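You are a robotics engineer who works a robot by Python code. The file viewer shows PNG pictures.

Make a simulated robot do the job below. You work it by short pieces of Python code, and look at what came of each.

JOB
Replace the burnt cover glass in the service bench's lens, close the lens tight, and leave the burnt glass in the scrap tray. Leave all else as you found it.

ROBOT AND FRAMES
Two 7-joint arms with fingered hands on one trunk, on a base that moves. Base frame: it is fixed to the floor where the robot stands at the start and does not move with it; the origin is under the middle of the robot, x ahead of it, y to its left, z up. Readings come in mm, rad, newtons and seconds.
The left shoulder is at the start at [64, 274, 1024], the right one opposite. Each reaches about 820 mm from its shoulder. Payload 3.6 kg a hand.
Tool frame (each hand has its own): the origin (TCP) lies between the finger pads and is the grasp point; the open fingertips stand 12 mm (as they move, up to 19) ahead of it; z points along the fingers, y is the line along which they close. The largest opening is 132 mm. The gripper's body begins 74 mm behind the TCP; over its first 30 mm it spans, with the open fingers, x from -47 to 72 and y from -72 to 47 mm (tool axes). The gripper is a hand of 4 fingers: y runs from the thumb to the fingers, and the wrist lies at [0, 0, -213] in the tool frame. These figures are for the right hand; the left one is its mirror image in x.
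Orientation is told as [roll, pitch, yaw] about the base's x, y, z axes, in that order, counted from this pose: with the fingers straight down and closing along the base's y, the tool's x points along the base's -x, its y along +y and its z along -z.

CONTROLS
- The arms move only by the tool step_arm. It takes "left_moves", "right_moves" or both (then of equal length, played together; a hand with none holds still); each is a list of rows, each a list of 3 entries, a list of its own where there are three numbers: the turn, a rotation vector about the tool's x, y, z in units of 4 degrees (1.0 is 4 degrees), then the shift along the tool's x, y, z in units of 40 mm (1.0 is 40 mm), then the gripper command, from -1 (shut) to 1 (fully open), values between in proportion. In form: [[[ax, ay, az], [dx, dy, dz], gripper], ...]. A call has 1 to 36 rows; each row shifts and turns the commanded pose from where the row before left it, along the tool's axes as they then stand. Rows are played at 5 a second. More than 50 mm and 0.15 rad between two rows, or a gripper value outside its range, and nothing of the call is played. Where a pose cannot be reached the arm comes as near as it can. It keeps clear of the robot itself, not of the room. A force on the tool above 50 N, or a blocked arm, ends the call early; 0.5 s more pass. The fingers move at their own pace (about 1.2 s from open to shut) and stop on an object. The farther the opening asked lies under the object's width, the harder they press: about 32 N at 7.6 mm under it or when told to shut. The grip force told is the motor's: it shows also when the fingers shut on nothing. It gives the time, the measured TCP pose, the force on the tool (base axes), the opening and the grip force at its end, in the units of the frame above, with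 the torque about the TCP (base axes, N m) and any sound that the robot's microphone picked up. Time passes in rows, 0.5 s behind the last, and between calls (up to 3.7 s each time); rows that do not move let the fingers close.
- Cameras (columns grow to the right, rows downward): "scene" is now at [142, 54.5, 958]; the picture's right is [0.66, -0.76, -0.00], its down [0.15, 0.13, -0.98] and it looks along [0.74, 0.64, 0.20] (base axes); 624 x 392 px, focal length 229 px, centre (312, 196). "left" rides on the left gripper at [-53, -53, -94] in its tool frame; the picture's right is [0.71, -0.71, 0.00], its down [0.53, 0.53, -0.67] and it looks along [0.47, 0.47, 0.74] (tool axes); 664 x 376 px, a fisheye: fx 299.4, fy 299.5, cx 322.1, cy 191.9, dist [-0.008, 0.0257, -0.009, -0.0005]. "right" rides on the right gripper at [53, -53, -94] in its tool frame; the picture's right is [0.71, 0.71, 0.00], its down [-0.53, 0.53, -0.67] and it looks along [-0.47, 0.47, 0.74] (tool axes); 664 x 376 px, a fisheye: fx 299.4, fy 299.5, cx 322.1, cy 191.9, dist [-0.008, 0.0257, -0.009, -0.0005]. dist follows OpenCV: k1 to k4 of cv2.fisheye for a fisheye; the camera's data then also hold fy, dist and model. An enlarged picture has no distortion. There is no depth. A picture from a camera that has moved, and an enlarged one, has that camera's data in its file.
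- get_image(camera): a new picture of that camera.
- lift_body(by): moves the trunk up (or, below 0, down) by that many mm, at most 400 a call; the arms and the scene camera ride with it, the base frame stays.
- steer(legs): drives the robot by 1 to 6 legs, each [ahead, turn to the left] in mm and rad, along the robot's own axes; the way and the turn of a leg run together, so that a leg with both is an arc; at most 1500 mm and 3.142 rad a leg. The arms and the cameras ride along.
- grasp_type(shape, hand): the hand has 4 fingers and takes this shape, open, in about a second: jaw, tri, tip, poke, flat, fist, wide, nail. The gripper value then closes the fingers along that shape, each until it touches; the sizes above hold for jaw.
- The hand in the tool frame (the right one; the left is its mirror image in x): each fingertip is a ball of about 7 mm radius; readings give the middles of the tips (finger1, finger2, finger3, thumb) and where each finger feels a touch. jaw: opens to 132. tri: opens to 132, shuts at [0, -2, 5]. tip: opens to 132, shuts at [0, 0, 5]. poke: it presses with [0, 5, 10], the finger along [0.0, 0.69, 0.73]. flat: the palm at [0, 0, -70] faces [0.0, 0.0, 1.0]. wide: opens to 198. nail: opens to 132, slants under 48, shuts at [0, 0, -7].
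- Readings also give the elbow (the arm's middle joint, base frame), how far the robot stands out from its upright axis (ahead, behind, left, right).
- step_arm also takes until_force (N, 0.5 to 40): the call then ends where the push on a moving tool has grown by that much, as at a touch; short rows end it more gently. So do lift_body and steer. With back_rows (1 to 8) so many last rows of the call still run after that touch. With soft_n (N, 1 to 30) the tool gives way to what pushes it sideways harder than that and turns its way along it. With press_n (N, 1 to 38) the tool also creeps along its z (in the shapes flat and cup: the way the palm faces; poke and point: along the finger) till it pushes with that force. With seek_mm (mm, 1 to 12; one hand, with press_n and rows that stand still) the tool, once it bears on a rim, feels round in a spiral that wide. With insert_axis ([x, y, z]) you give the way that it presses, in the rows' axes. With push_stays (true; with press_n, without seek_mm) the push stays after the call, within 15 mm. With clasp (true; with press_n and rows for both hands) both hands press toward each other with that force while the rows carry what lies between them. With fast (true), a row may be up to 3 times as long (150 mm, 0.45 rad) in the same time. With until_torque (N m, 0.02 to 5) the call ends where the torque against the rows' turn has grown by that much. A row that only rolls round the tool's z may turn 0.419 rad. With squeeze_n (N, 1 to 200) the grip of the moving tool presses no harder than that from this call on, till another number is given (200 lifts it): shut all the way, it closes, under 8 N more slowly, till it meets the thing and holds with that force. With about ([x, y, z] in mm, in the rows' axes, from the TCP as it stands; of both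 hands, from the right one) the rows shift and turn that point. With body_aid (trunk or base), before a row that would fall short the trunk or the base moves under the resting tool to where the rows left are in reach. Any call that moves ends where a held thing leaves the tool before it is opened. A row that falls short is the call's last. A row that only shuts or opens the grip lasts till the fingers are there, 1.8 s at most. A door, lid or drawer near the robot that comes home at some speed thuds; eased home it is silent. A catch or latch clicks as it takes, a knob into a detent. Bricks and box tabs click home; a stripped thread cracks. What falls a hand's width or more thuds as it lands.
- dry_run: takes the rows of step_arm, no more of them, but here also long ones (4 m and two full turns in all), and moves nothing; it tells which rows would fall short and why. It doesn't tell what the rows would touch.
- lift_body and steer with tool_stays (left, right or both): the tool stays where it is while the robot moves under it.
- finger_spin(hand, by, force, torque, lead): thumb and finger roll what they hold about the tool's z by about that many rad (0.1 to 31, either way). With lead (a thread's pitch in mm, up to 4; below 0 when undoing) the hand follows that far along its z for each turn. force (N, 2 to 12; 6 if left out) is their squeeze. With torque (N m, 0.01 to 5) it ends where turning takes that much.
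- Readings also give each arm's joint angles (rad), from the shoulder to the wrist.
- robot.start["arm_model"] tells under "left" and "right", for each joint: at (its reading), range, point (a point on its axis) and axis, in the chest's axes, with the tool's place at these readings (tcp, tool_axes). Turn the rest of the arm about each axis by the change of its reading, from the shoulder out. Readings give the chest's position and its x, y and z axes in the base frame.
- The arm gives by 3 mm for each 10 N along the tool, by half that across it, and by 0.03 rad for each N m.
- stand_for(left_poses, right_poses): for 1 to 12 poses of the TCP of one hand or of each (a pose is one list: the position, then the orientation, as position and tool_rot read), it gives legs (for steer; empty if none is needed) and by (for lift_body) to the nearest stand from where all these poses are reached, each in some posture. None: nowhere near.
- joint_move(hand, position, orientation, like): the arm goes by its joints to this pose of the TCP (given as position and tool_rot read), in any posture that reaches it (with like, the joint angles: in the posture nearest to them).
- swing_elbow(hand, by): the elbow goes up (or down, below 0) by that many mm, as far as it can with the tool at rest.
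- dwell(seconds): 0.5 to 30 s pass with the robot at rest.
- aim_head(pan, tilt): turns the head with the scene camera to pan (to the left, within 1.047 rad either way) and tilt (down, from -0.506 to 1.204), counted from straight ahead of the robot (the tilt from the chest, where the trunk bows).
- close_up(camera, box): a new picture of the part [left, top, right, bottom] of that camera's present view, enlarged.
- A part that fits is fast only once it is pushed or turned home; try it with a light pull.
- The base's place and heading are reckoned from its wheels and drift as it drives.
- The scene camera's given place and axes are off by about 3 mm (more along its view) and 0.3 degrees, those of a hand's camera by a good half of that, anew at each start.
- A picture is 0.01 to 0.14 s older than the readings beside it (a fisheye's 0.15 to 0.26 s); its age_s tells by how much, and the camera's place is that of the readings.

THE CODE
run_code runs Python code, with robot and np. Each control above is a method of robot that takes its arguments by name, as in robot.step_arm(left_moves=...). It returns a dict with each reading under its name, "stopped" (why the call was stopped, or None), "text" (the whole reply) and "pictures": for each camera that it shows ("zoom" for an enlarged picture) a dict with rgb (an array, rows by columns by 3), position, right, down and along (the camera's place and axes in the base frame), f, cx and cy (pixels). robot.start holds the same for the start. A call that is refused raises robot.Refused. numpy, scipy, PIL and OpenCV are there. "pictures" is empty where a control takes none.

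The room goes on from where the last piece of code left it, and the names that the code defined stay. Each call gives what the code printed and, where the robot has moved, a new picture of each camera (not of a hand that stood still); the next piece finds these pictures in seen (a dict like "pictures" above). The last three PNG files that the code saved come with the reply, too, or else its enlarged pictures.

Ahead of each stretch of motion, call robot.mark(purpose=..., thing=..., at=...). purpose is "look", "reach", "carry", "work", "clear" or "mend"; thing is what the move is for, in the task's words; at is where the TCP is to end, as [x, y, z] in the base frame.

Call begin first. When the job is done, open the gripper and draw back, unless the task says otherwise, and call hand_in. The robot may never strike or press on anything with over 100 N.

Request:
begin()

```text
The code runs in /workdir/runs/start0.
time_s: 0.0
left_position: [355.4, 364.7, 1082.8]
left_tool_rot: [-0.001, -0.001, 0.001]
left_wrist_force: [0.2, -0.6, 0.4]
left_wrist_torque: [-0.02, -0.01, 0.03]
left_width: 131.6
left_grip_force: 0.1
left_shape: jaw
left_fingertips: [[-72.9, -0.2, 5.1], [-0.3, 72.8, 5.4], [72.6, -0.7, 5.1], [-0.1, -73.6, 4.4]]
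left_joint angles: [2.115, 1.613, -1.267, 1.847, -0.958, 2.011, -0.73]
left_elbow: [168.0, 534.9, 1159.8]
right_position: [418.7, 28.1, 1167.1]
right_tool_rot: [0.0, 0.001, 0.001]
right_wrist_force: [1.0, -0.3, 0.5]
right_wrist_torque: [-0.01, 0.0, 0.03]
right_width: 132.0
right_grip_force: 0.0
right_shape: jaw
right_fingertips: [[71.6, 0.2, 4.1], [-0.1, 72.0, 4.6], [-72.4, 0.3, 4.6], [-0.2, -73.1, 4.9]]
right_joint angles: [2.492, 0.335, -1.417, 0.698, 2.257, -2.011, -0.522]
right_elbow: [271.4, -179.0, 1243.0]
trunk travel left (down, up): [-275.0, 401.0]
robot x, y, heading: [-1.6, 1.0, -0.001]
stands out: [498.0, 259.0, 607.0, 344.0]
chest position: [24.6, -0.1, 997.9]
chest axes: [[0.9933, -0.0001, -0.1159], [0.0001, 1.0, -0.0001], [0.1159, 0.0001, 0.9933]]
head pan, tilt: [0.716, -0.206]
at 0 s; pictures: scene, right, left
```

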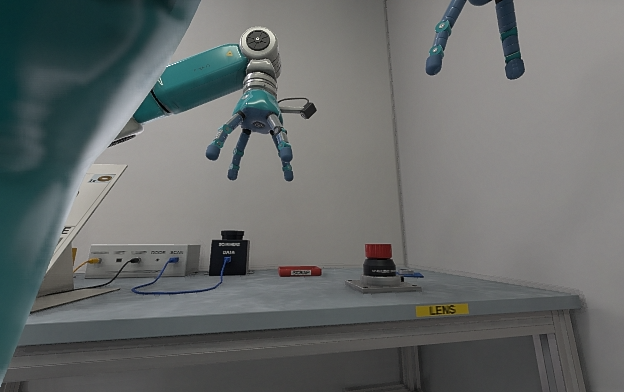

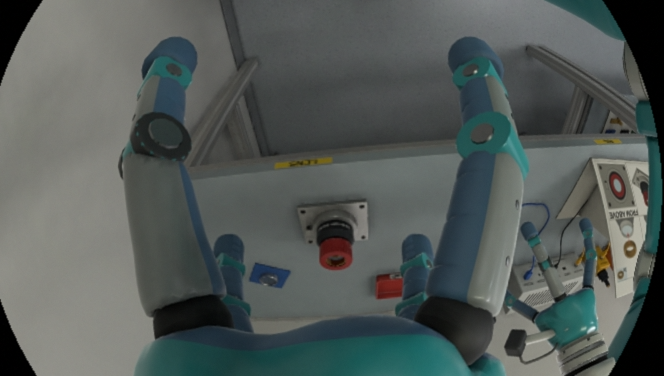

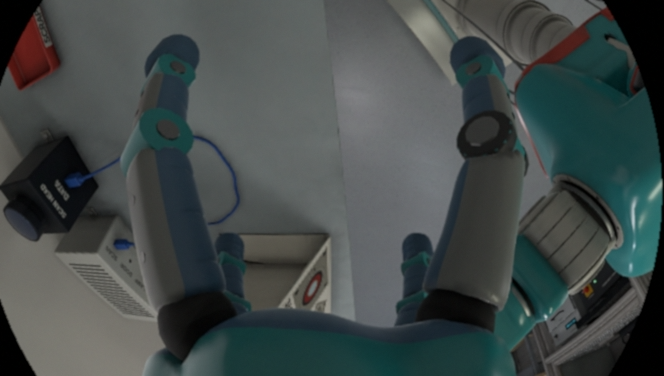

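```python
import json
print({k:(v if k not in('pictures','text') else '...') for k,v in robot.start.items()})
for c,p in robot.start['pictures'].items():
    print(c,{k:v for k,v in p.items() if k!='rgb'})
from PIL import Image
def save(p,n):
    Image.fromarray(p['rgb']).save(n)
z=robot.close_up(camera='scene',box=[330,220,450,320]); save(z['pictures']['zoom'],'a.png')
z=robot.close_up(camera='right',box=[230,170,420,310]); save(z['pictures']['zoom'],'b.png')
z=robot.close_up(camera='right',box=[560,130,664,300]); save(z['pictures']['zoom'],'c.png')
```

```text
{'stopped': None, 'text': '...', 'time_s': 0.0, 'left_position': [355.4, 364.7, 1082.8], 'left_tool_rot': [-0.001, -0.001, 0.001], 'left_wrist_force': [0.2, -0.6, 0.4], 'left_wrist_torque': [-0.02, -0.01, 0.03], 'left_width': 131.6, 'left_grip_force': 0.1, 'left_shape': 'jaw', 'left_fingertips': [[-72.9, -0.2, 5.1], [-0.3, 72.8, 5.4], [72.6, -0.7, 5.1], [-0.1, -73.6, 4.4]], 'left_joint angles': [2.115, 1.613, -1.267, 1.847, -0.958, 2.011, -0.73], 'left_elbow': [168.0, 534.9, 1159.8], 'right_position': [418.7, 28.1, 1167.1], 'right_tool_rot': [0.0, 0.001, 0.001], 'right_wrist_force': [1.0, -0.3, 0.5], 'right_wrist_torque': [-0.01, 0.0, 0.03], 'right_width': 132.0, 'right_grip_force': 0.0, 'right_shape': 'jaw', 'right_fingertips': [[71.6, 0.2, 4.1], [-0.1, 72.0, 4.6], [-72.4, 0.3, 4.6], [-0.2, -73.1, 4.9]], 'right_joint angles': [2.492, 0.335, -1.417, 0.698, 2.257, -2.011, -0.522], 'right_elbow': [271.4, -179.0, 1243.0], 'trunk travel left (down, up)': [-275.0, 401.0], 'robot x, y, heading': [-1.6, 1.0, -0.001], 'stands out': [498.0, 259.0, 607.0, 344.0], 'chest position': [24.6, -0.1, 997.9], 'chest axes': [[0.9933, -0.0001, -0.1159], [0.0001, 1.0, -0.0001], [0.1159, 0.0001, 0.9933]], 'head pan, tilt': [0.716, -0.206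], 'pictures': '...', 'arm_model': {'left': {'at': [2.11586, 1.61303, -1.26659, 1.84743, -0.95784, 2.01114, -0.73007], 'range': [[-1.15192, 2.96706], [-0.40143, 2.56563], [-2.56563, 2.56563], [0.03491, 2.51327], [-2.86234, 2.86234], [-2.00713, 2.00713], [-3.00197, 3.00197]], 'point': [[19.0, 214.5, 1.4], [36.1, 273.5, 30.6], [56.5, 356.3, 69.2], [122.5, 536.4, 177.6], [184.3, 495.6, 239.7], [292.0, 363.6, 336.4], [298.4, 363.6, 281.8]], 'axis': [[0.0003, -0.9553, -0.2956], [-0.5192, -0.2528, 0.8165], [-0.2177, -0.8847, -0.4123], [0.7429, 0.1238, -0.6579], [-0.5496, 0.674, -0.4937], [0.74, 0.667, 0.0868], [-0.1165, 0.0001, 0.9932]], 'slides': [False, False, False, False, False, False, False], 'tcp': [316.8, 363.6, 125.0], 'tool_axes': [[-0.9932, 0.0, -0.1165], [0.0, 1.0, -0.0001], [0.1165, -0.0001, -0.9932]]}, 'right': {'at': [2.49163, 0.33475, -1.41738, 0.69848, 2.25758, -2.01132, -0.52133], 'range': [[-1.15192, 2.96706], [-0.40143, 2.56563], [-2.56563, 2.56563], [0.03491, 2.51327], [-2.86234, 2.86234], [-2.00713, 2.00713], [-3.00197, 3.00197]], 'point': [[19.0, -214.6, 1.4], [31.1, -272.0, 35.9], [87.7, -253.1, 108.1], [216.7, -180.5, 271.2], [266.9, -126.3, 333.6], [344.9, 27.3, 426.8], [351.3, 27.3, 372.2]], 'axis': [[-0.0002, -0.9554, 0.2955], [0.7966, -0.1788, -0.5775], [0.6041, 0.2019, 0.7709], [-0.7905, 0.0296, 0.6118], [0.3979, 0.7841, 0.4762], [0.8612, -0.4982, 0.1006], [0.1162, 0.0003, -0.9932]], 'slides': [False, False, False, False, False, False, False], 'tcp': [369.6, 27.4, 215.4], 'tool_axes': [[-0.9932, 0.0001, -0.1162], [0.0, 1.0, 0.0004], [0.1162, 0.0003, -0.9932]]}}}
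scene {'position': array([142. ,  54.5, 958. ]), 'right': array([ 6.556e-01, -7.551e-01, -5.000e-04]), 'down': array([ 0.1533,  0.1338, -0.9791]), 'along': array([0.7394, 0.6418, 0.2035]), 'f': 229.2, 'cx': 312.0, 'cy': 196.0, 'age_s': 0.019}
right {'position': array([ 364.4,  -24.7, 1261. ]), 'right': array([-7.058e-01,  7.084e-01,  4.000e-04]), 'down': array([0.5271, 0.5247, 0.6685]), 'along': array([ 0.4733,  0.4721, -0.7437]), 'f': 299.4, 'cx': 322.1, 'cy': 191.9, 'fy': 299.5, 'dist': array([-0.008 ,  0.0257, -0.009 , -0.0005]), 'model': 'fisheye', 'age_s': 0.223}
left {'position': array([ 409.7,  310.6, 1177. ]), 'right': array([-7.066e-01, -7.076e-01,  5.000e-04]), 'down': array([-0.5255,  0.5254,  0.6692]), 'along': array([-0.4737,  0.4726, -0.7431]), 'f': 299.4, 'cx': 322.1, 'cy': 191.9, 'fy': 299.5, 'dist': array([-0.008 ,  0.0257, -0.009 , -0.0005]), 'model': 'fisheye', 'age_s': 0.218}
at 0 s; pictures: a.png, b.png, c.png
```

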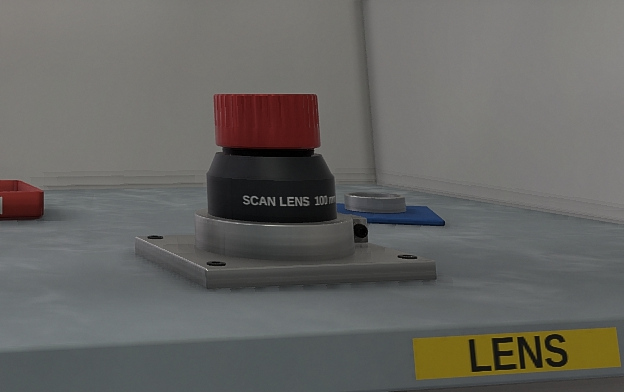

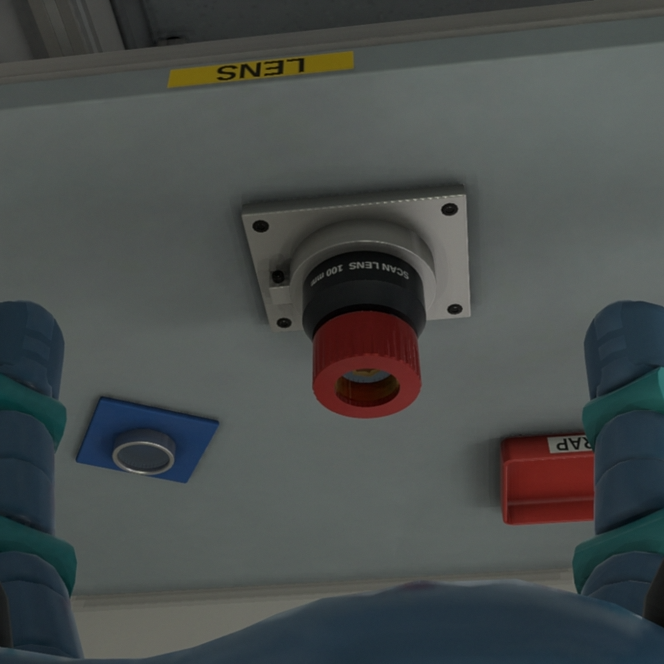

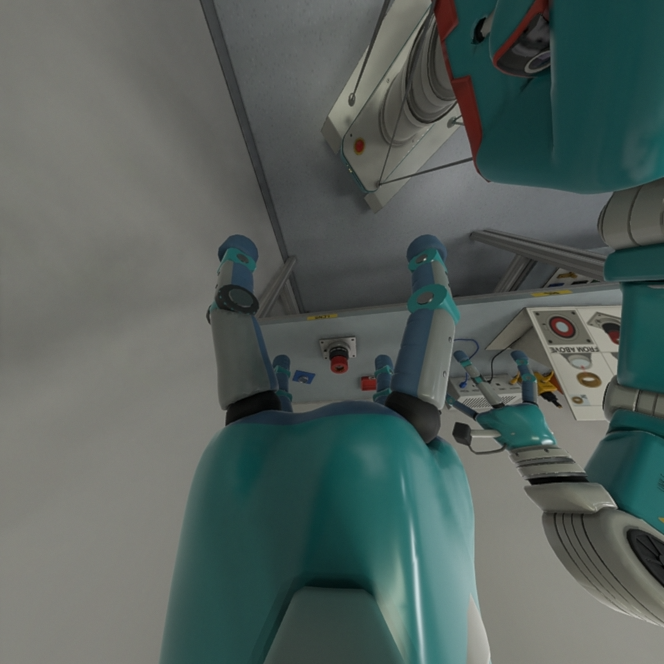

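```python
z=robot.close_up(camera='right',box=[570,150,650,260]); p=z['pictures']['zoom']; Image.fromarray(p['rgb'][::-1,::-1]).save('a.png')
z=robot.close_up(camera='scene',box=[20,150,240,320]); save(z['pictures']['zoom'],'b.png')
z=robot.close_up(camera='left',box=[215,210,360,330]); save(z['pictures']['zoom'],'c.png')
```

```text
at 0 s; pictures: a.png, b.png, c.png
```

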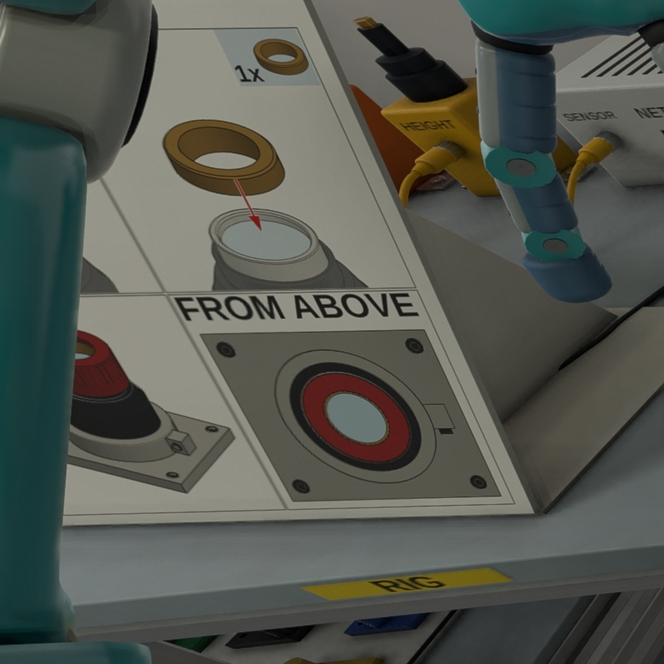

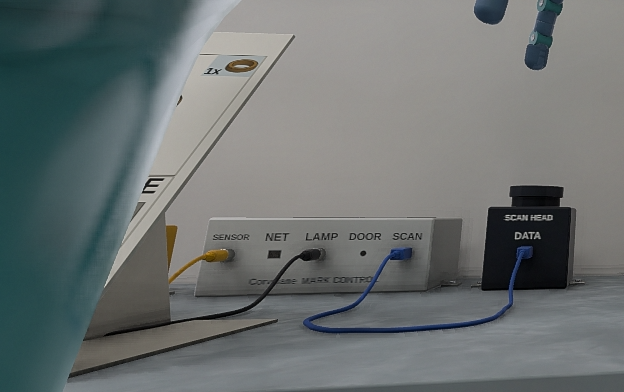

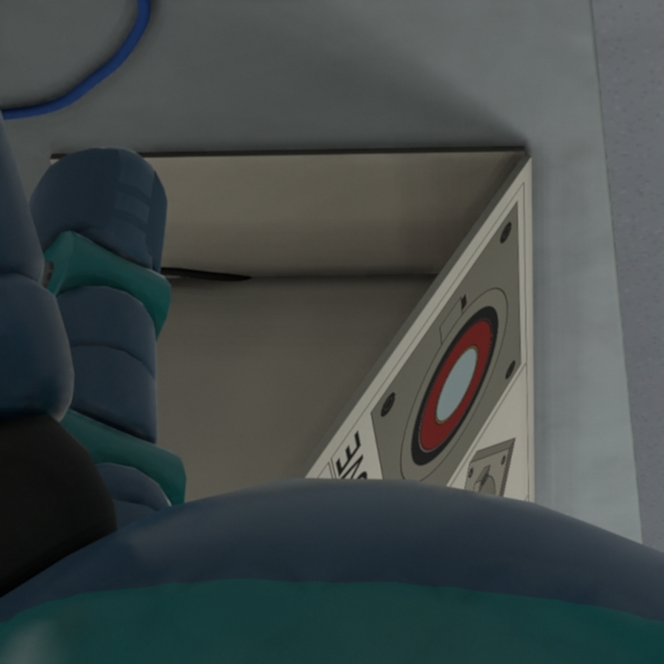

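```python
import cv2
from scipy.spatial.transform import Rotation as Rot
np.set_printoptions(precision=3,suppress=True,linewidth=150)
def ray(p,u,v):
    if p.get('model')=='fisheye':
        K=np.array([[p['f'],0,p['cx']],[0,p['fy'],p['cy']],[0,0,1.]])
        x=(u-p['cx'])/p['f']; y=(v-p['cy'])/p['fy']; td=np.hypot(x,y); k=p['dist']; t=td
        for _ in range(30):
            f=t*(1+k[0]*t**2+k[1]*t**4+k[2]*t**6+k[3]*t**8)-td
            t-=f/(1+3*k[0]*t**2+5*k[1]*t**4+7*k[2]*t**6+9*k[3]*t**8)
        s=np.sin(t)/max(td,1e-9); d=np.array([x*s,y*s,np.cos(t)])
    else:
        d=np.array([(u-p['cx'])/p['f'],(v-p['cy'])/p.get('fy',p['f']),1.])
    d=d[0]*np.array(p['right'])+d[1]*np.array(p['down'])+d[2]*np.array(p['along'])
    return np.array(p['position'],float),d/np.linalg.norm(d)
def proj(p,X):
    X=np.atleast_2d(X)-np.array(p['position'])
    x=X@np.array(p['right']);y=X@np.array(p['down']);z=X@np.array(p['along'])
    if p.get('model')=='fisheye':
        r=np.hypot(x,y);t=np.arctan2(r,z);k=p['dist']
        td=t*(1+k[0]*t**2+k[1]*t**4+k[2]*t**6+k[3]*t**8)
        return np.c_[p['cx']+p['f']*td*x/r,p['cy']+p['fy']*td*y/r]
    return np.c_[p['cx']+p['f']*x/z,p['cy']+p.get('fy',p['f'])*y/z]
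def onz(p,u,v,z):
    o,d=ray(p,u,v); return o+d*(z-o[2])/d[2]
def tri(*rs):
    A=np.zeros((3,3));b=np.zeros(3)
    for o,d in rs:
        M=np.eye(3)-np.outer(d,d);A+=M;b+=M@o
    X=np.linalg.solve(A,b)
    return X,[round(float(np.linalg.norm(np.cross(X-o,d))),2) for o,d in rs]
zs=robot.close_up(camera='scene',box=[330,220,450,320])['pictures']['zoom']
zr=robot.close_up(camera='right',box=[230,170,420,310])['pictures']['zoom']
print({k:v for k,v in zs.items() if k!='rgb'})
print({k:v for k,v in zr.items() if k!='rgb'})
for n,a,b in [('screw FL',(215,264),(449,209)),('screw FR',(407,257),(260,226)),('screw BL',(156,237),(454,309)),('captop',(266,95),(367,385)),('spare',(375,194),(143,457)),('label L',(413,338),(353,52)),('label R',(618,327),(168,70))]:
    print(n,tri(ray(zs,*a),ray(zr,*b)))
```

```text
{'position': array([142. ,  54.5, 958. ]), 'right': array([ 0.656, -0.755, -0.001]), 'down': array([ 0.153,  0.134, -0.979]), 'along': array([0.739, 0.642, 0.203]), 'f': 898.3, 'cx': 6.2, 'cy': -94.1, 'age_s': 0.019}
{'position': array([ 364.4,  -24.7, 1261. ]), 'right': array([-0.706,  0.708,  0.   ]), 'down': array([0.527, 0.525, 0.668]), 'along': array([ 0.473,  0.472, -0.744]), 'f': 954.6, 'cx': 321.0, 'cy': 161.5, 'age_s': 0.223}
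screw FL (array([586.538, 298.566, 871.475]), [1.66, 1.66])
screw FR (array([673.002, 230.383, 871.592]), [2.26, 2.26])
screw BL (array([641.746, 368.645, 871.978]), [2.09, 2.09])
captop (array([654.952, 297.542, 957.586]), [2.15, 2.15])
spare (array([910.25 , 329.398, 878.754]), [2.87, 2.87])
label L (array([555.509, 189.741, 858.13 ]), [0.45, 0.45])
label R (array([631.373, 128.694, 858.518]), [0.18, 0.18])
at 0 s; pictures: 008_zoom.png, 009_zoom.png
```

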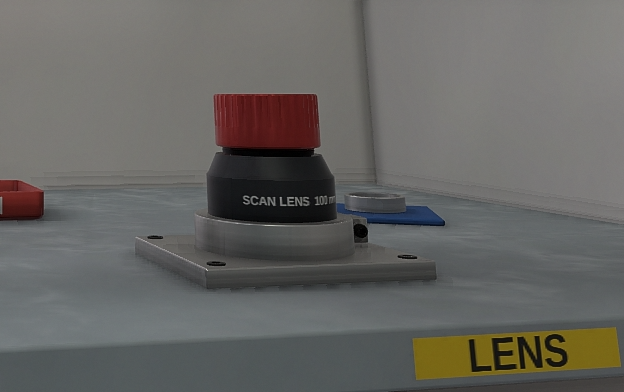

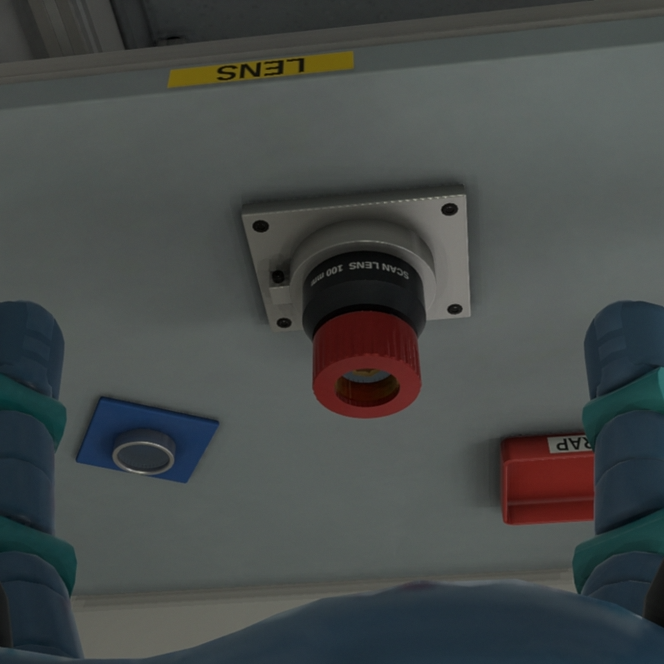

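```python
S=robot.start['pictures']
zb=robot.close_up(camera='right',box=[570,150,650,260])['pictures']['zoom']
zs2=robot.close_up(camera='scene',box=[20,150,240,320])['pictures']['zoom']
zl=robot.close_up(camera='left',box=[215,210,360,330])['pictures']['zoom']
th=np.radians(51.3); N=np.array([np.cos(th),np.sin(th),0]); Rr=np.array([np.sin(th),-np.cos(th),0])
def b(X): return np.array([X@N,X@Rr,X[2]]).round(1)
print('board BR',b(tri(ray(zb,663-543,663-513),ray(zl,530,152))[0]))
print('board 1x ring',b(tri(ray(zb,663-280,663-57),ray(zs2,241,66))[0]),tri(ray(zb,663-280,663-57),ray(zs2,241,66))[1])
Z=863
print('tray',[b(onz(zr,*q,Z+15)) for q in [(502,438),(504,523)]], b(onz(S['left'],20,88,Z+15)),b(onz(S['left'],60,66,Z+15)))
print('tray scene',b(onz(S['scene'],278,276,Z)),b(onz(S['scene'],321,275,Z)))
print('corner',b(onz(S['scene'],580,292,Z)),b(onz(S['scene'],403,266,Z)))
print('pad',[b(onz(zr,*q,Z+2)) for q in [(101,398),(219,422),(187,483),(77,460)]])
print('lens',b(np.array([656,298,958.])), b(np.array([910,329,878.])))
print('edge',b(np.array([555.5,189.7,858])),b(np.array([631.4,128.7,858])))
print('edge left',b(onz(S['left'],325,0,Z)),b(onz(S['left'],354,310,Z)))
print('left hand',b(np.array([355.4,364.7,1082.8])))
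z=robot.close_up(camera='scene',box=[380,240,624,392]); save(z['pictures']['zoom'],'a.png')
z=robot.close_up(camera='right',box=[305,225,365,285]); save(z['pictures']['zoom'],'b.png')
z=robot.close_up(camera='right',box=[240,248,300,308]); save(z['pictures']['zoom'],'c.png')
```

```text
board BR [ 525.6 -242.3  869.3]
board 1x ring [ 655.4 -261.7 1089.1] [0.29, 0.29]
tray [array([835. , 237.1, 878. ]), array([962.6, 233.6, 878. ])] [946.1 110.3 878. ] [836.7 109.4 878. ]
tray scene [859.9 105.9 863. ] [858.2 237.5 863. ]
corner [515.3 691.7 863. ] [1077.2  649.7  863. ]
pad [array([771.4, 521.6, 865. ]), array([811.1, 443.1, 865. ]), array([894. , 484.4, 865. ]), array([850.6, 562.2, 865. ])]
lens [642.7 325.6 958. ] [825.7 504.5 878. ]
edge [495.4 314.9 858. ] [495.2 412.3 858. ]
edge left [498.7  96.2 863. ] [ 494.8 -543.   863. ]
left hand [ 506.8   49.3 1082.8]
at 0 s; pictures: a.png, b.png, c.png
```

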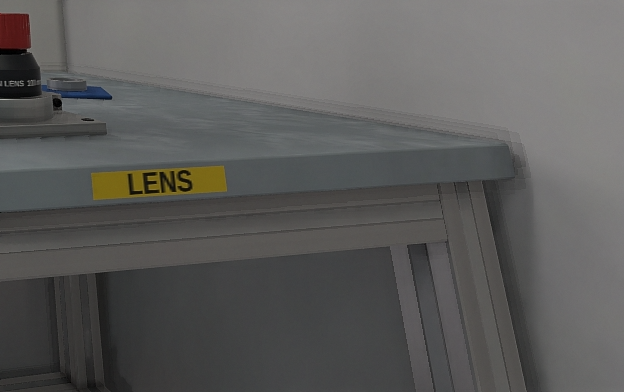

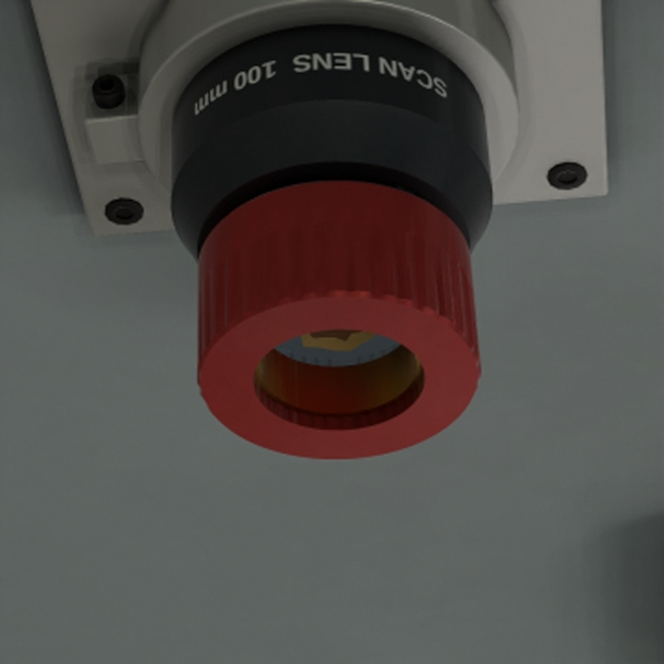

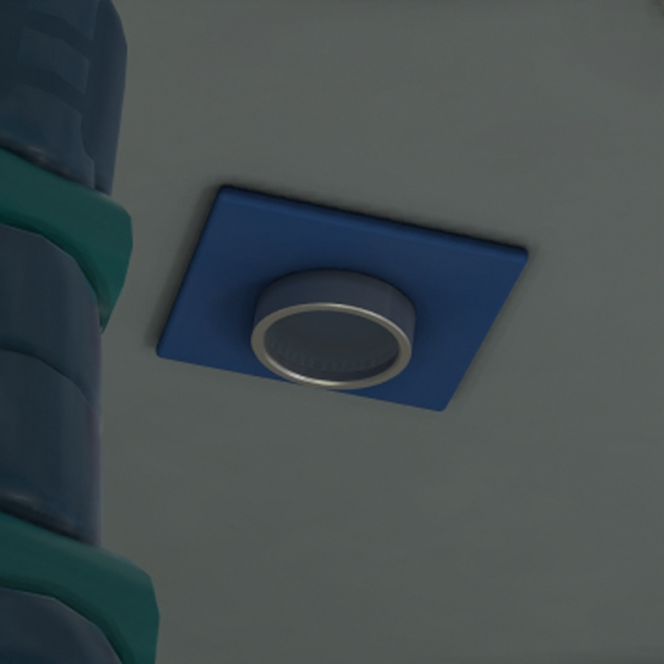

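```python
def W(n,r,z): return n*N+r*Rr+np.array([0,0,z])
for yaw in [0.0,0.9,1.7,-0.7]:
    P=[list(W(643,326,940))+[0,0,yaw],list(W(643,326,1030))+[0,0,yaw],list(W(826,505,872))+[0,0,yaw],list(W(826,505,1000))+[0,0,yaw],list(W(880,172,880))+[0,0,yaw],list(W(880,172,1000))+[0,0,yaw]]
    P=[[float(x) for x in p] for p in P]
    r=robot.stand_for(right_poses=P); print(yaw,r['text'])
```

```text
0.0 legs: [[0.0, 0.588], [270.4, 0.0], [0.0, 0.983]]
by: 0.0
0.9 legs: [[0.0, 0.588], [270.4, 0.0], [0.0, 0.983]]
by: 0.0
1.7 legs: [[0.0, 0.588], [270.4, 0.0], [0.0, 0.983]]
by: 0.0
-0.7 legs: [[0.0, 0.588], [270.4, 0.0], [0.0, 0.983]]
by: 0.0
at 0 s; pictures: scene
```

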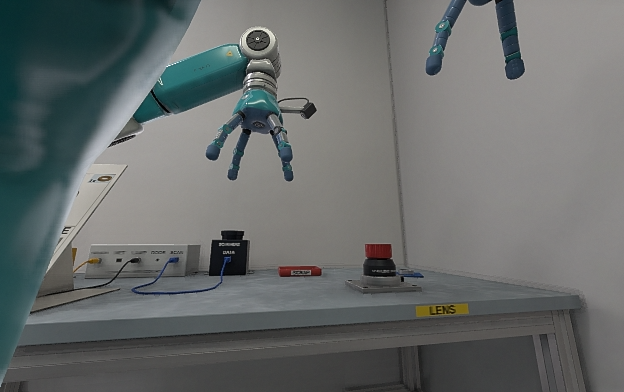

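```python
from scipy.optimize import least_squares
AM=robot.start['arm_model']
def fk(side,q):
    m=AM[side]; Rm=np.eye(3); t=np.zeros(3); pts=[]
    for i in range(7):
        a=np.array(m['axis'][i]);a=a/np.linalg.norm(a);p=np.array(m['point'][i])
        pts.append(Rm@p+t)
        Ri=Rot.from_rotvec(a*(q[i]-m['at'][i])).as_matrix()
        t=Rm@(p-Ri@p)+t; Rm=Rm@Ri
    return Rm@np.array(m['tcp'])+t, Rm@np.array(m['tool_axes']).T, pts
R0=np.diag([-1.,1,-1])
def Rof(rpy): return Rot.from_euler('xyz',rpy).as_matrix()@R0
def rpyof(Rm): return Rot.from_matrix(Rm@R0.T).as_euler('xyz')
def ik(side,cp,cR,pos,Rm,q0):
    m=AM[side]; lo,hi=np.array(m['range']).T
    pl=cR.T@(pos-cp); Rl=cR.T@Rm; mid=(lo+hi)/2
    def f(q):
        p,Rq,_=fk(side,q)
        return np.r_[(p-pl),300*Rot.from_matrix(Rq@Rl.T).as_rotvec(),3*((q-mid)/(hi-lo)*2)**3]
    s=least_squares(f,np.clip(q0,lo+1e-3,hi-1e-3),bounds=(lo,hi))
    return s.x,np.linalg.norm(s.fun[:6]),cR@fk(side,s.x)[2][3]+cp
cR0=np.array(robot.start['chest axes']).T; cp0=np.array(robot.start['chest position'])
q0=np.array(robot.start['right_joint angles'])
for (n,r,h,lift) in [(220,100,0.895,150),(220,100,1.1,150),(240,120,1.2,150),(220,150,1.1,150),(220,100,1.1,250)]:
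    Rh=Rot.from_euler('z',h).as_matrix(); cp=W(n,r,0)+Rh@(cp0+[0,0,lift]); cR=Rh@cR0
    print(n,r,h,lift)
    for nm,X in [('cap',W(643,326,945)),('capup',W(643,326,1030)),('spare',W(826,505,872)),('tray',W(880,172,880)),('park',W(620,480,880))]:
        q,e,el=ik('right',cp,cR,X,Rof([0,0,h]),q0); print('  ',nm,q,round(e,1),b(el))
```

```text
220 100 0.895 150
   cap [ 1.657  1.163 -1.517  2.054  1.677 -1.329 -0.356] 0.0 [ 517.9  578.7 1223.7]
   capup [ 1.866  1.219 -1.513  2.023  1.883 -1.431 -0.417] 0.0 [ 501.5  576.7 1273.9]
   spare [ 1.377  0.954 -1.337  0.945  1.639 -1.381 -1.305] 0.0 [ 545.   551.1 1137.1]
   tray [ 1.641  0.076 -1.343  0.198  1.596 -1.404 -1.135] 24.3 [ 580.3  275.8 1128.7]
   park [ 1.188  1.518 -1.305  2.069  1.53  -1.25  -0.738] 0.0 [ 414.6  662.2 1184.6]
220 100 1.1 150
   cap [ 1.497  1.488 -1.411  2.28   1.643 -1.338 -0.464] 0.0 [ 542.8  589.9 1222.1]
   capup [ 1.769  1.552 -1.438  2.245  1.878 -1.463 -0.527] 0.0 [ 525.7  589.8 1264.9]
   spare [ 1.176  1.358 -1.262  1.299  1.672 -1.309 -1.382] 0.0 [ 557.2  585.1 1156.4]
   tray [ 1.529  0.557 -1.382  0.806  1.615 -1.417 -1.021] 0.0 [ 652.5  345.8 1135.7]
   park [ 0.096  1.782 -0.306  2.207  1.548 -1.182 -0.932] 0.0 [ 421.2  659.6 1202.6]
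240 120 1.2 150
   cap [ 1.32   1.597 -1.232  2.443  1.622 -1.364 -0.418] 0.1 [ 582.2  603.1 1215.4]
   capup [ 1.658  1.677 -1.29   2.405  1.901 -1.483 -0.486] 0.1 [ 564.   604.1 1258.8]
   spare [ 0.988  1.567 -1.151  1.554  1.678 -1.245 -1.355] 0.0 [ 574.   616.  1174.1]
   tray [ 1.505  0.779 -1.436  1.152  1.639 -1.366 -0.899] 0.0 [ 697.8  389.7 1149.5]
   park [ 0.262  2.114 -0.74   2.39   1.579 -0.799 -0.924] 0.1 [ 476.3  631.4 1293.4]
220 150 1.1 150
   cap [ 1.604  1.324 -1.486  2.246  1.646 -1.328 -0.327] 0.0 [ 580.   600.5 1225. ]
   capup [ 1.84   1.388 -1.48   2.212  1.884 -1.435 -0.395] 0.0 [ 561.5  602.2 1272.8]
   spare [ 1.24   1.306 -1.311  1.373  1.652 -1.306 -1.245] 0.0 [ 571.   620.9 1157.8]
   tray [ 1.559  0.361 -1.32   0.559  1.561 -1.449 -1.07 ] 0.0 [ 643.3  335.  1128.2]
   park [ 0.57   1.688 -0.722  2.29   1.479 -1.266 -0.741] 0.0 [ 455.   700.6 1181.8]
220 100 1.1 250
   cap [ 1.198  1.358 -1.39   2.212  1.359 -1.242 -0.418] 0.0 [ 557.8  584.5 1256.7]
   capup [ 1.449  1.472 -1.408  2.278  1.599 -1.321 -0.454] 0.0 [ 545.7  589.4 1313.2]
   spare [ 0.966  1.184 -1.14   1.138  1.542 -1.202 -1.43 ] 0.0 [ 563.6  568.3 1189.5]
   tray [ 1.358  0.36  -1.215  0.51   1.402 -1.321 -1.169] 0.1 [ 635.1  306.6 1168.6]
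   park [ 0.408  1.607 -0.869  2.1    1.284 -1.041 -0.867] 0.0 [ 447.5  655.5 1245.4]
at 0 s; pictures: none, as the robot has not moved
```

```python
p=S['right']
print('wall',[b(onz(p,*q,0)) for q in [(226,2),(245,80),(268,152)]])
print('legs',[b(onz(p,*q,0)) for q in [(252,62),(530,48)]])
zw=robot.close_up(camera='right',box=[570,130,664,300])['pictures']['zoom']; save(zw,'a.png')
print({k:v for k,v in zw.items() if k!='rgb'})
zz=robot.close_up(camera='right',box=[560,130,664,300])['pictures']['zoom']
print([onz(zz,*q,150) for q in [(375,210),(322,135),(385,180),(470,135)]])
print([b(onz(zz,*q,0)) for q in [(475,235),(290,260)]])
z=robot.close_up(camera='left',box=[380,0,600,200]); save(z['pictures']['zoom'],'b.png')
z=robot.close_up(camera='scene',box=[0,280,420,392]); save(z['pictures']['zoom'],'c.png')
```

```text
wall [array([263.4, 697.3,   0. ]), array([627.6, 693.4,   0. ]), array([1030.2,  671. ,    0. ])]
legs [array([549.2, 643.1,   0. ]), array([ 528.7, -663.3,    0. ])]
{'position': array([ 364.4,  -24.7, 1261. ]), 'right': array([-0.706,  0.708,  0.   ]), 'down': array([0.527, 0.525, 0.668]), 'along': array([ 0.473,  0.472, -0.744]), 'f': 154.8, 'cx': 331.8, 'cy': 331.8, 'age_s': 0.223}
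[array([243.286, 200.153, 150.   ]), array([ 258.341, -191.885,  150.   ]), array([137.177, 134.929, 150.   ]), array([-212.24 ,  280.364,  150.   ])]
[array([ 540.2, -674.3,    0. ]), array([557.3, 663.5,   0. ])]
at 0 s; pictures: a.png, b.png, c.png
```

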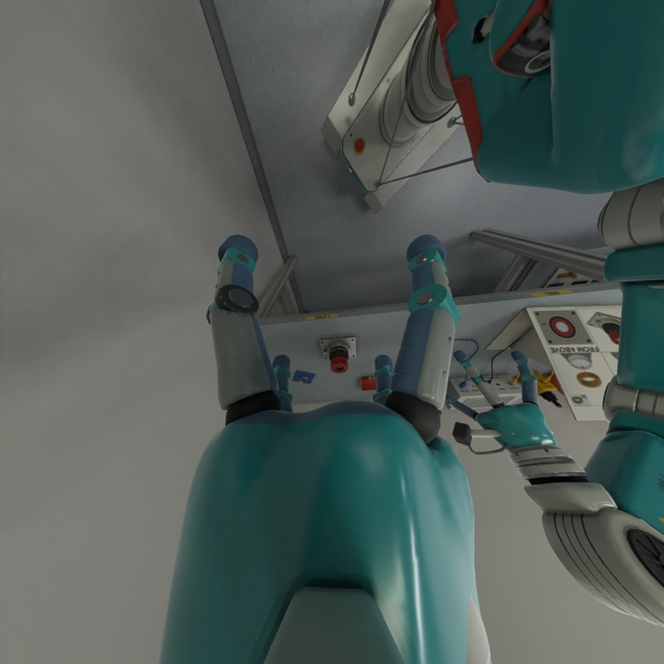

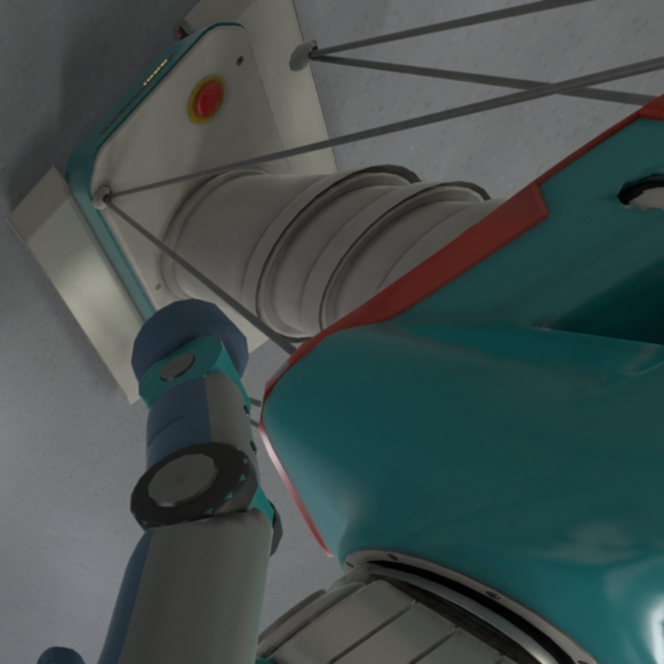

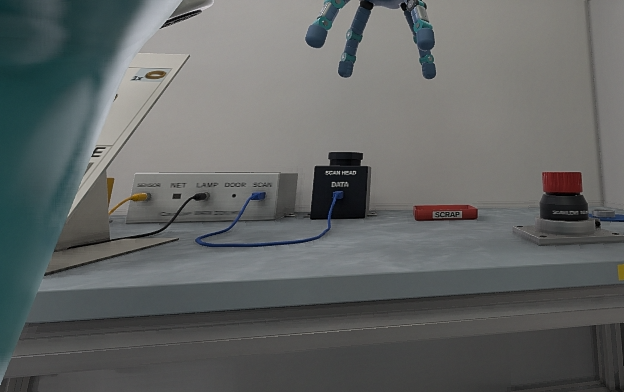

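```python
robot.mark(purpose='reach',thing='lens on the service bench',at=[312,320,1340])
r=robot.lift_body(by=180); print(r['text'])
r=robot.steer(legs=[[0,0.8]]); print(r['text'])
```

```text
time_s: 3.2
left_position: [355.7, 365.3, 1262.5]
left_tool_rot: [-0.001, 0.001, 0.001]
left_wrist_force: [0.1, 0.0, 0.4]
left_wrist_torque: [-0.03, 0.0, 0.0]
left_width: 131.6
left_grip_force: 0.1
left_shape: jaw
left_fingertips: [[-72.9, -0.2, 5.1], [-0.3, 72.8, 5.4], [72.6, -0.7, 5.1], [-0.1, -73.6, 4.4]]
left_joint angles: [1.944, 1.534, -1.204, 1.777, -1.002, 2.016, -0.759]
left_elbow: [161.4, 533.9, 1340.8]
right_position: [418.1, 26.9, 1346.4]
right_tool_rot: [0.0, 0.003, 0.001]
right_wrist_force: [0.5, -0.2, 0.3]
right_wrist_torque: [-0.02, 0.0, 0.0]
right_width: 132.0
right_grip_force: 0.0
right_shape: jaw
right_fingertips: [[71.6, 0.2, 4.1], [-0.1, 72.0, 4.6], [-72.4, 0.3, 4.6], [-0.2, -73.1, 4.9]]
right_joint angles: [2.443, 0.22, -1.634, 0.476, 2.403, -2.023, -0.696]
right_elbow: [240.5, -150.3, 1414.9]
trunk travel left (down, up): [-455.0, 221.0]
robot x, y, heading: [-1.6, 1.0, -0.001]
stands out: [498.0, 259.0, 601.0, 348.0]
chest position: [4.9, 0.5, 1176.5]
chest axes: [[0.9998, -0.0001, -0.0207], [0.0001, 1.0, 0.0], [0.0207, 0.0, 0.9998]]
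head pan, tilt: [0.602, -0.206]
time_s: 6.4
left_position: [20.1, 486.7, 1262.9]
left_tool_rot: [0.0, 0.002, 0.786]
left_wrist_force: [0.5, 0.2, -0.3]
left_wrist_torque: [0.0, 0.01, 0.0]
left_width: 131.6
left_grip_force: 0.0
left_shape: jaw
left_fingertips: [[-72.9, -0.2, 5.1], [-0.3, 72.8, 5.4], [72.6, -0.7, 5.1], [-0.1, -73.6, 4.4]]
left_joint angles: [1.941, 1.538, -1.204, 1.778, -1.004, 2.014, -0.761]
left_elbow: [-233.0, 467.6, 1338.3]
right_position: [302.1, 291.7, 1347.4]
right_tool_rot: [0.001, 0.002, 0.785]
right_wrist_force: [0.3, 0.7, -0.3]
right_wrist_torque: [0.03, 0.01, 0.01]
right_width: 132.0
right_grip_force: 0.1
right_shape: jaw
right_fingertips: [[71.6, 0.2, 4.1], [-0.1, 72.0, 4.6], [-72.4, 0.3, 4.6], [-0.2, -73.1, 4.9]]
right_joint angles: [2.45, 0.22, -1.674, 0.478, 2.44, -2.014, -0.703]
right_elbow: [305.0, 41.8, 1417.4]
trunk travel left (down, up): [-454.0, 221.0]
robot x, y, heading: [28.4, -19.1, 0.787]
stands out: [498.0, 250.0, 602.0, 348.0]
chest position: [31.7, -18.5, 1177.6]
chest axes: [[0.7071, 0.7068, -0.0202], [-0.7069, 0.7073, -0.0002], [0.0141, 0.0144, 0.9998]]
head pan, tilt: [0.6, -0.206]
at 6 s; pictures: scene, right, left
```

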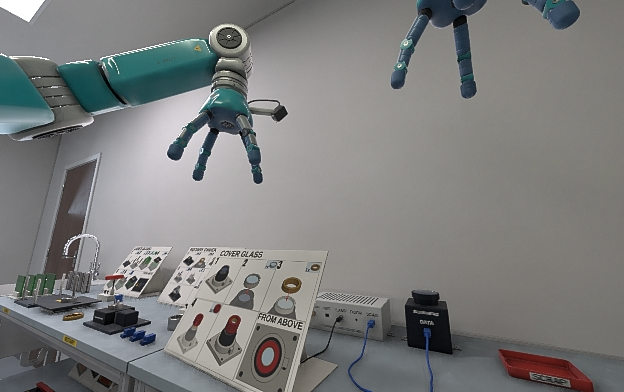

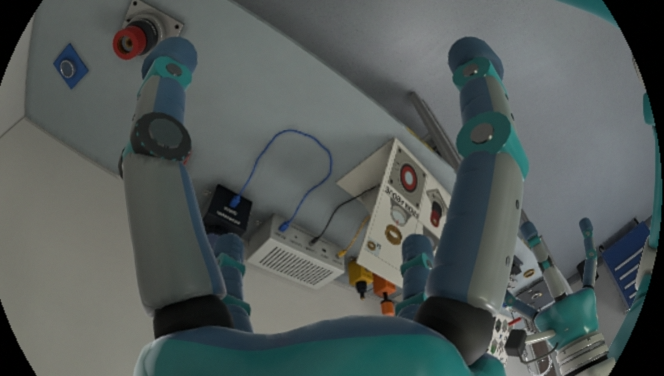

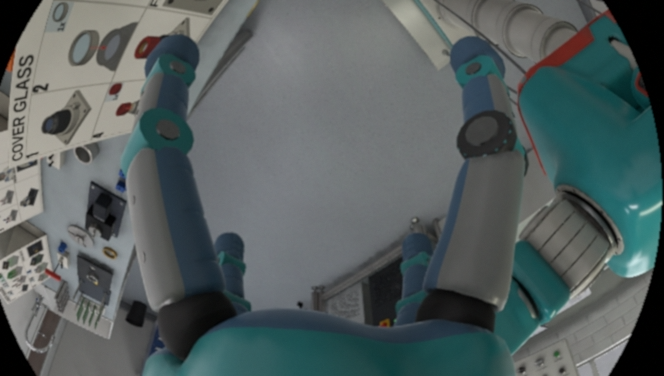

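```python
S1=seen
z=robot.close_up(camera='scene',box=[160,240,335,392]); save(z['pictures']['zoom'],'a.png')
z=robot.close_up(camera='scene',box=[195,245,335,325]); save(z['pictures']['zoom'],'b.png')
z=robot.close_up(camera='left',box=[20,0,170,160]); Image.fromarray(np.rot90(z['pictures']['zoom']['rgb'],-1)).save('c.png')
```

```text
at 6 s; pictures: a.png, b.png, c.png
```

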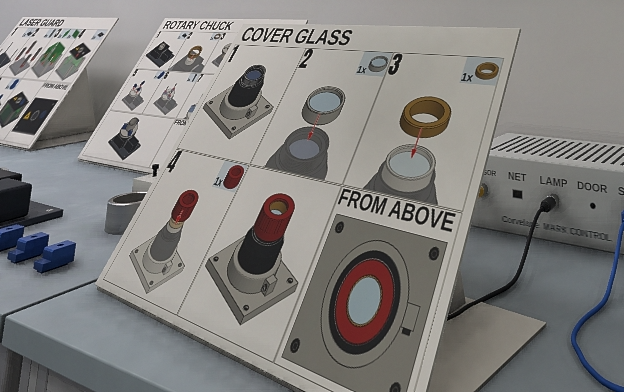

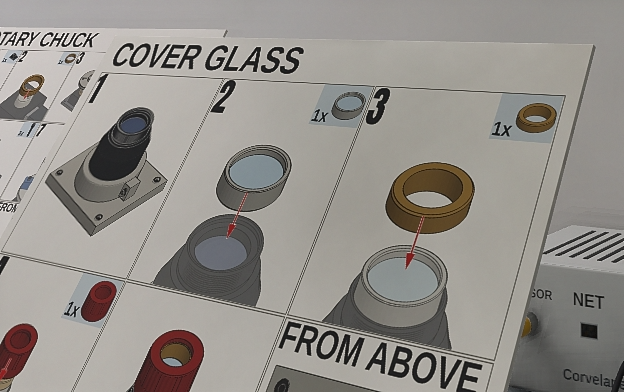

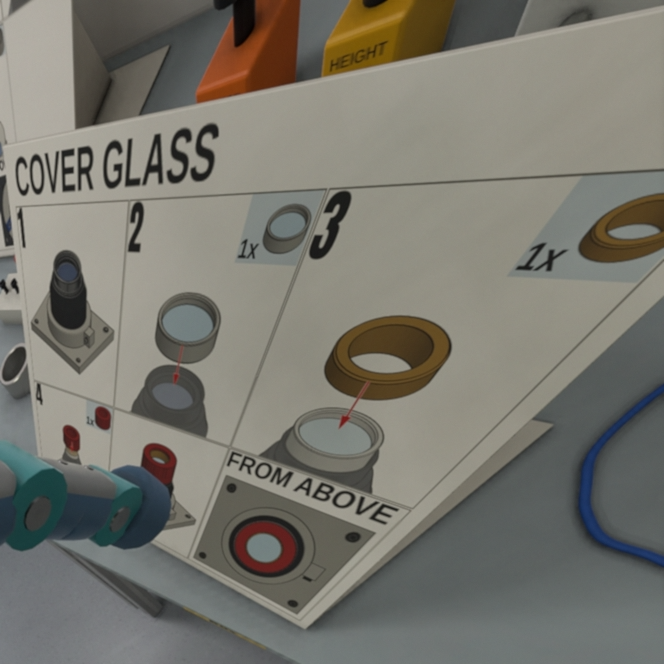

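```python
z=robot.close_up(camera='left',box=[60,10,125,75]); Image.fromarray(np.rot90(z['pictures']['zoom']['rgb'],-1)).save('a.png')
z=robot.close_up(camera='scene',box=[225,255,329,320]); save(z['pictures']['zoom'],'b.png')
z=robot.close_up(camera='scene',box=[165,295,269,365]); save(z['pictures']['zoom'],'c.png')
```

```text
at 6 s; pictures: a.png, b.png, c.png
```

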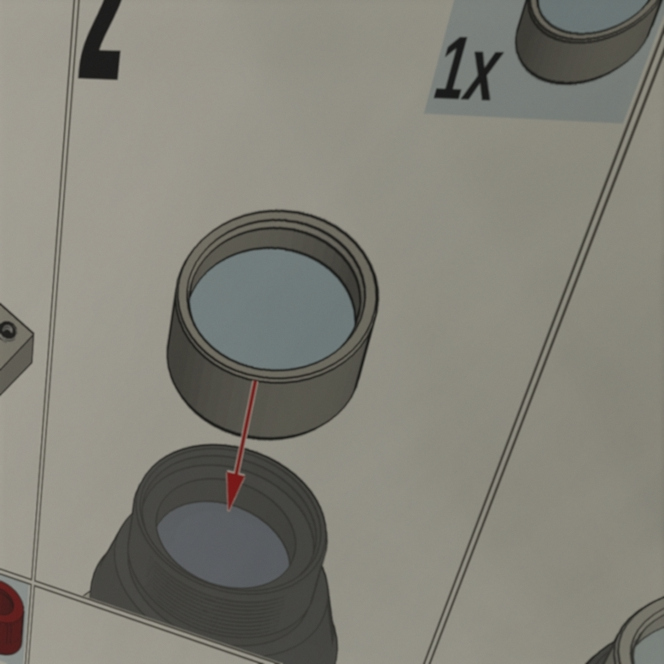

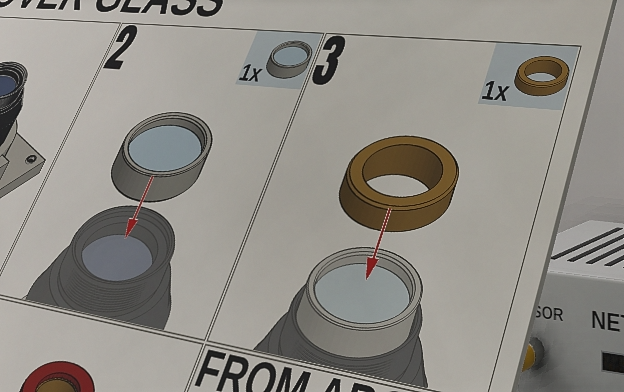

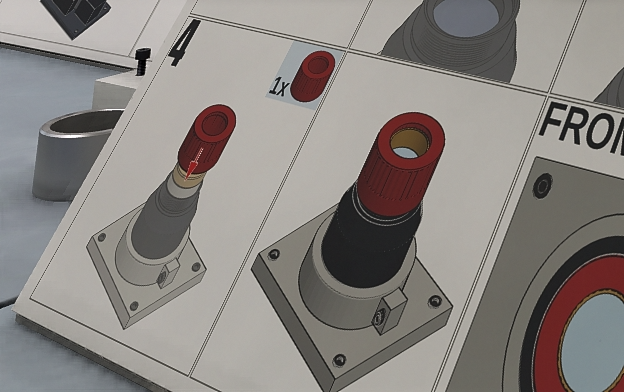

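```python
robot.mark(purpose='reach',thing='lens on the service bench',at=[345,530,1347])
r=robot.steer(legs=[[220,0.25]]); print(r['stopped'],r['robot x, y, heading'])
r=robot.aim_head(pan=-0.8,tilt=0.42); print(r['text'])
```

```text
None [167.8, 148.4, 1.03]
time_s: 10.6
left_position: [34.9, 641.3, 1262.8]
left_tool_rot: [0.0, 0.001, 1.034]
left_wrist_force: [0.4, 1.0, 0.6]
left_wrist_torque: [0.0, -0.04, -0.02]
left_width: 131.6
left_grip_force: 0.0
left_shape: jaw
left_fingertips: [[-72.9, -0.2, 5.1], [-0.3, 72.8, 5.4], [72.6, -0.7, 5.1], [-0.1, -73.6, 4.4]]
left_joint angles: [1.937, 1.539, -1.204, 1.782, -1.004, 2.011, -0.761]
left_elbow: [-209.5, 558.9, 1344.4]
right_position: [357.9, 524.3, 1345.8]
right_tool_rot: [0.002, 0.001, 1.035]
right_wrist_force: [0.2, 0.1, 0.5]
right_wrist_torque: [0.01, -0.01, 0.02]
right_width: 132.0
right_grip_force: 0.1
right_shape: jaw
right_fingertips: [[71.6, 0.2, 4.1], [-0.1, 72.0, 4.6], [-72.4, 0.3, 4.6], [-0.2, -73.1, 4.9]]
right_joint angles: [2.449, 0.22, -1.674, 0.482, 2.438, -2.011, -0.703]
right_elbow: [420.8, 279.1, 1416.3]
trunk travel left (down, up): [-454.0, 221.0]
robot x, y, heading: [167.8, 148.4, 1.03]
stands out: [499.0, 259.0, 602.0, 348.0]
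chest position: [170.4, 154.9, 1177.2]
chest axes: [[0.5109, 0.8594, -0.0205], [-0.8596, 0.511, -0.0001], [0.0104, 0.0176, 0.9998]]
head pan, tilt: [-0.798, 0.422]
at 11 s; pictures: scene, right, left
```

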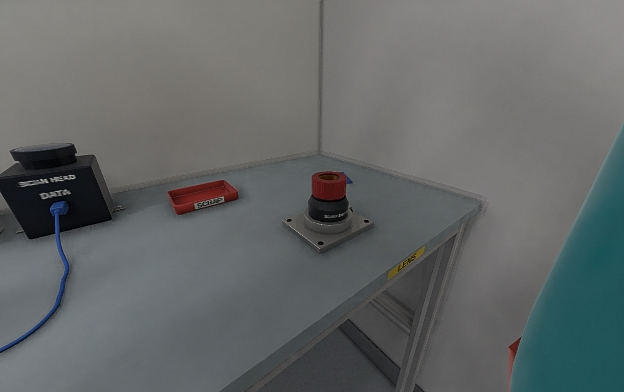

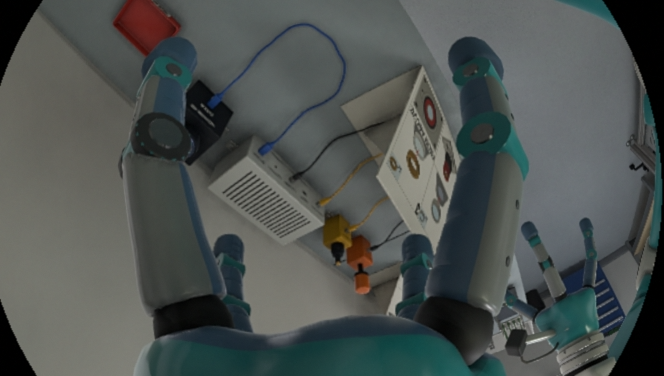

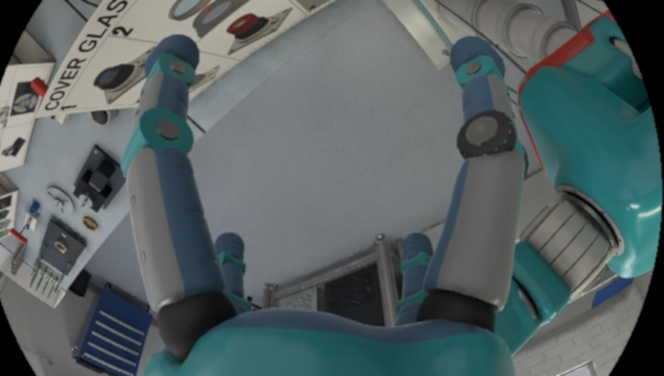

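```python
zs=robot.close_up(camera='scene',box=[262,165,402,255])['pictures']['zoom']; save(zs,'a.png')
print({k:v for k,v in zs.items() if k!='rgb'})
zs3=robot.close_up(camera='scene',box=[278,165,382,230])['pictures']['zoom']; save(zs3,'b.png')
zt=robot.close_up(camera='scene',box=[152,165,256,230])['pictures']['zoom']; save(zt,'c.png')
```

```text
{'position': array([ 296.3,  237.7, 1086.7]), 'right': array([ 0.235, -0.972,  0.001]), 'down': array([-0.398, -0.097, -0.912]), 'along': array([ 0.887,  0.214, -0.41 ]), 'f': 998.1, 'cx': 224.9, 'cy': 135.0, 'age_s': 0.02}
at 11 s; pictures: a.png, b.png, c.png
```

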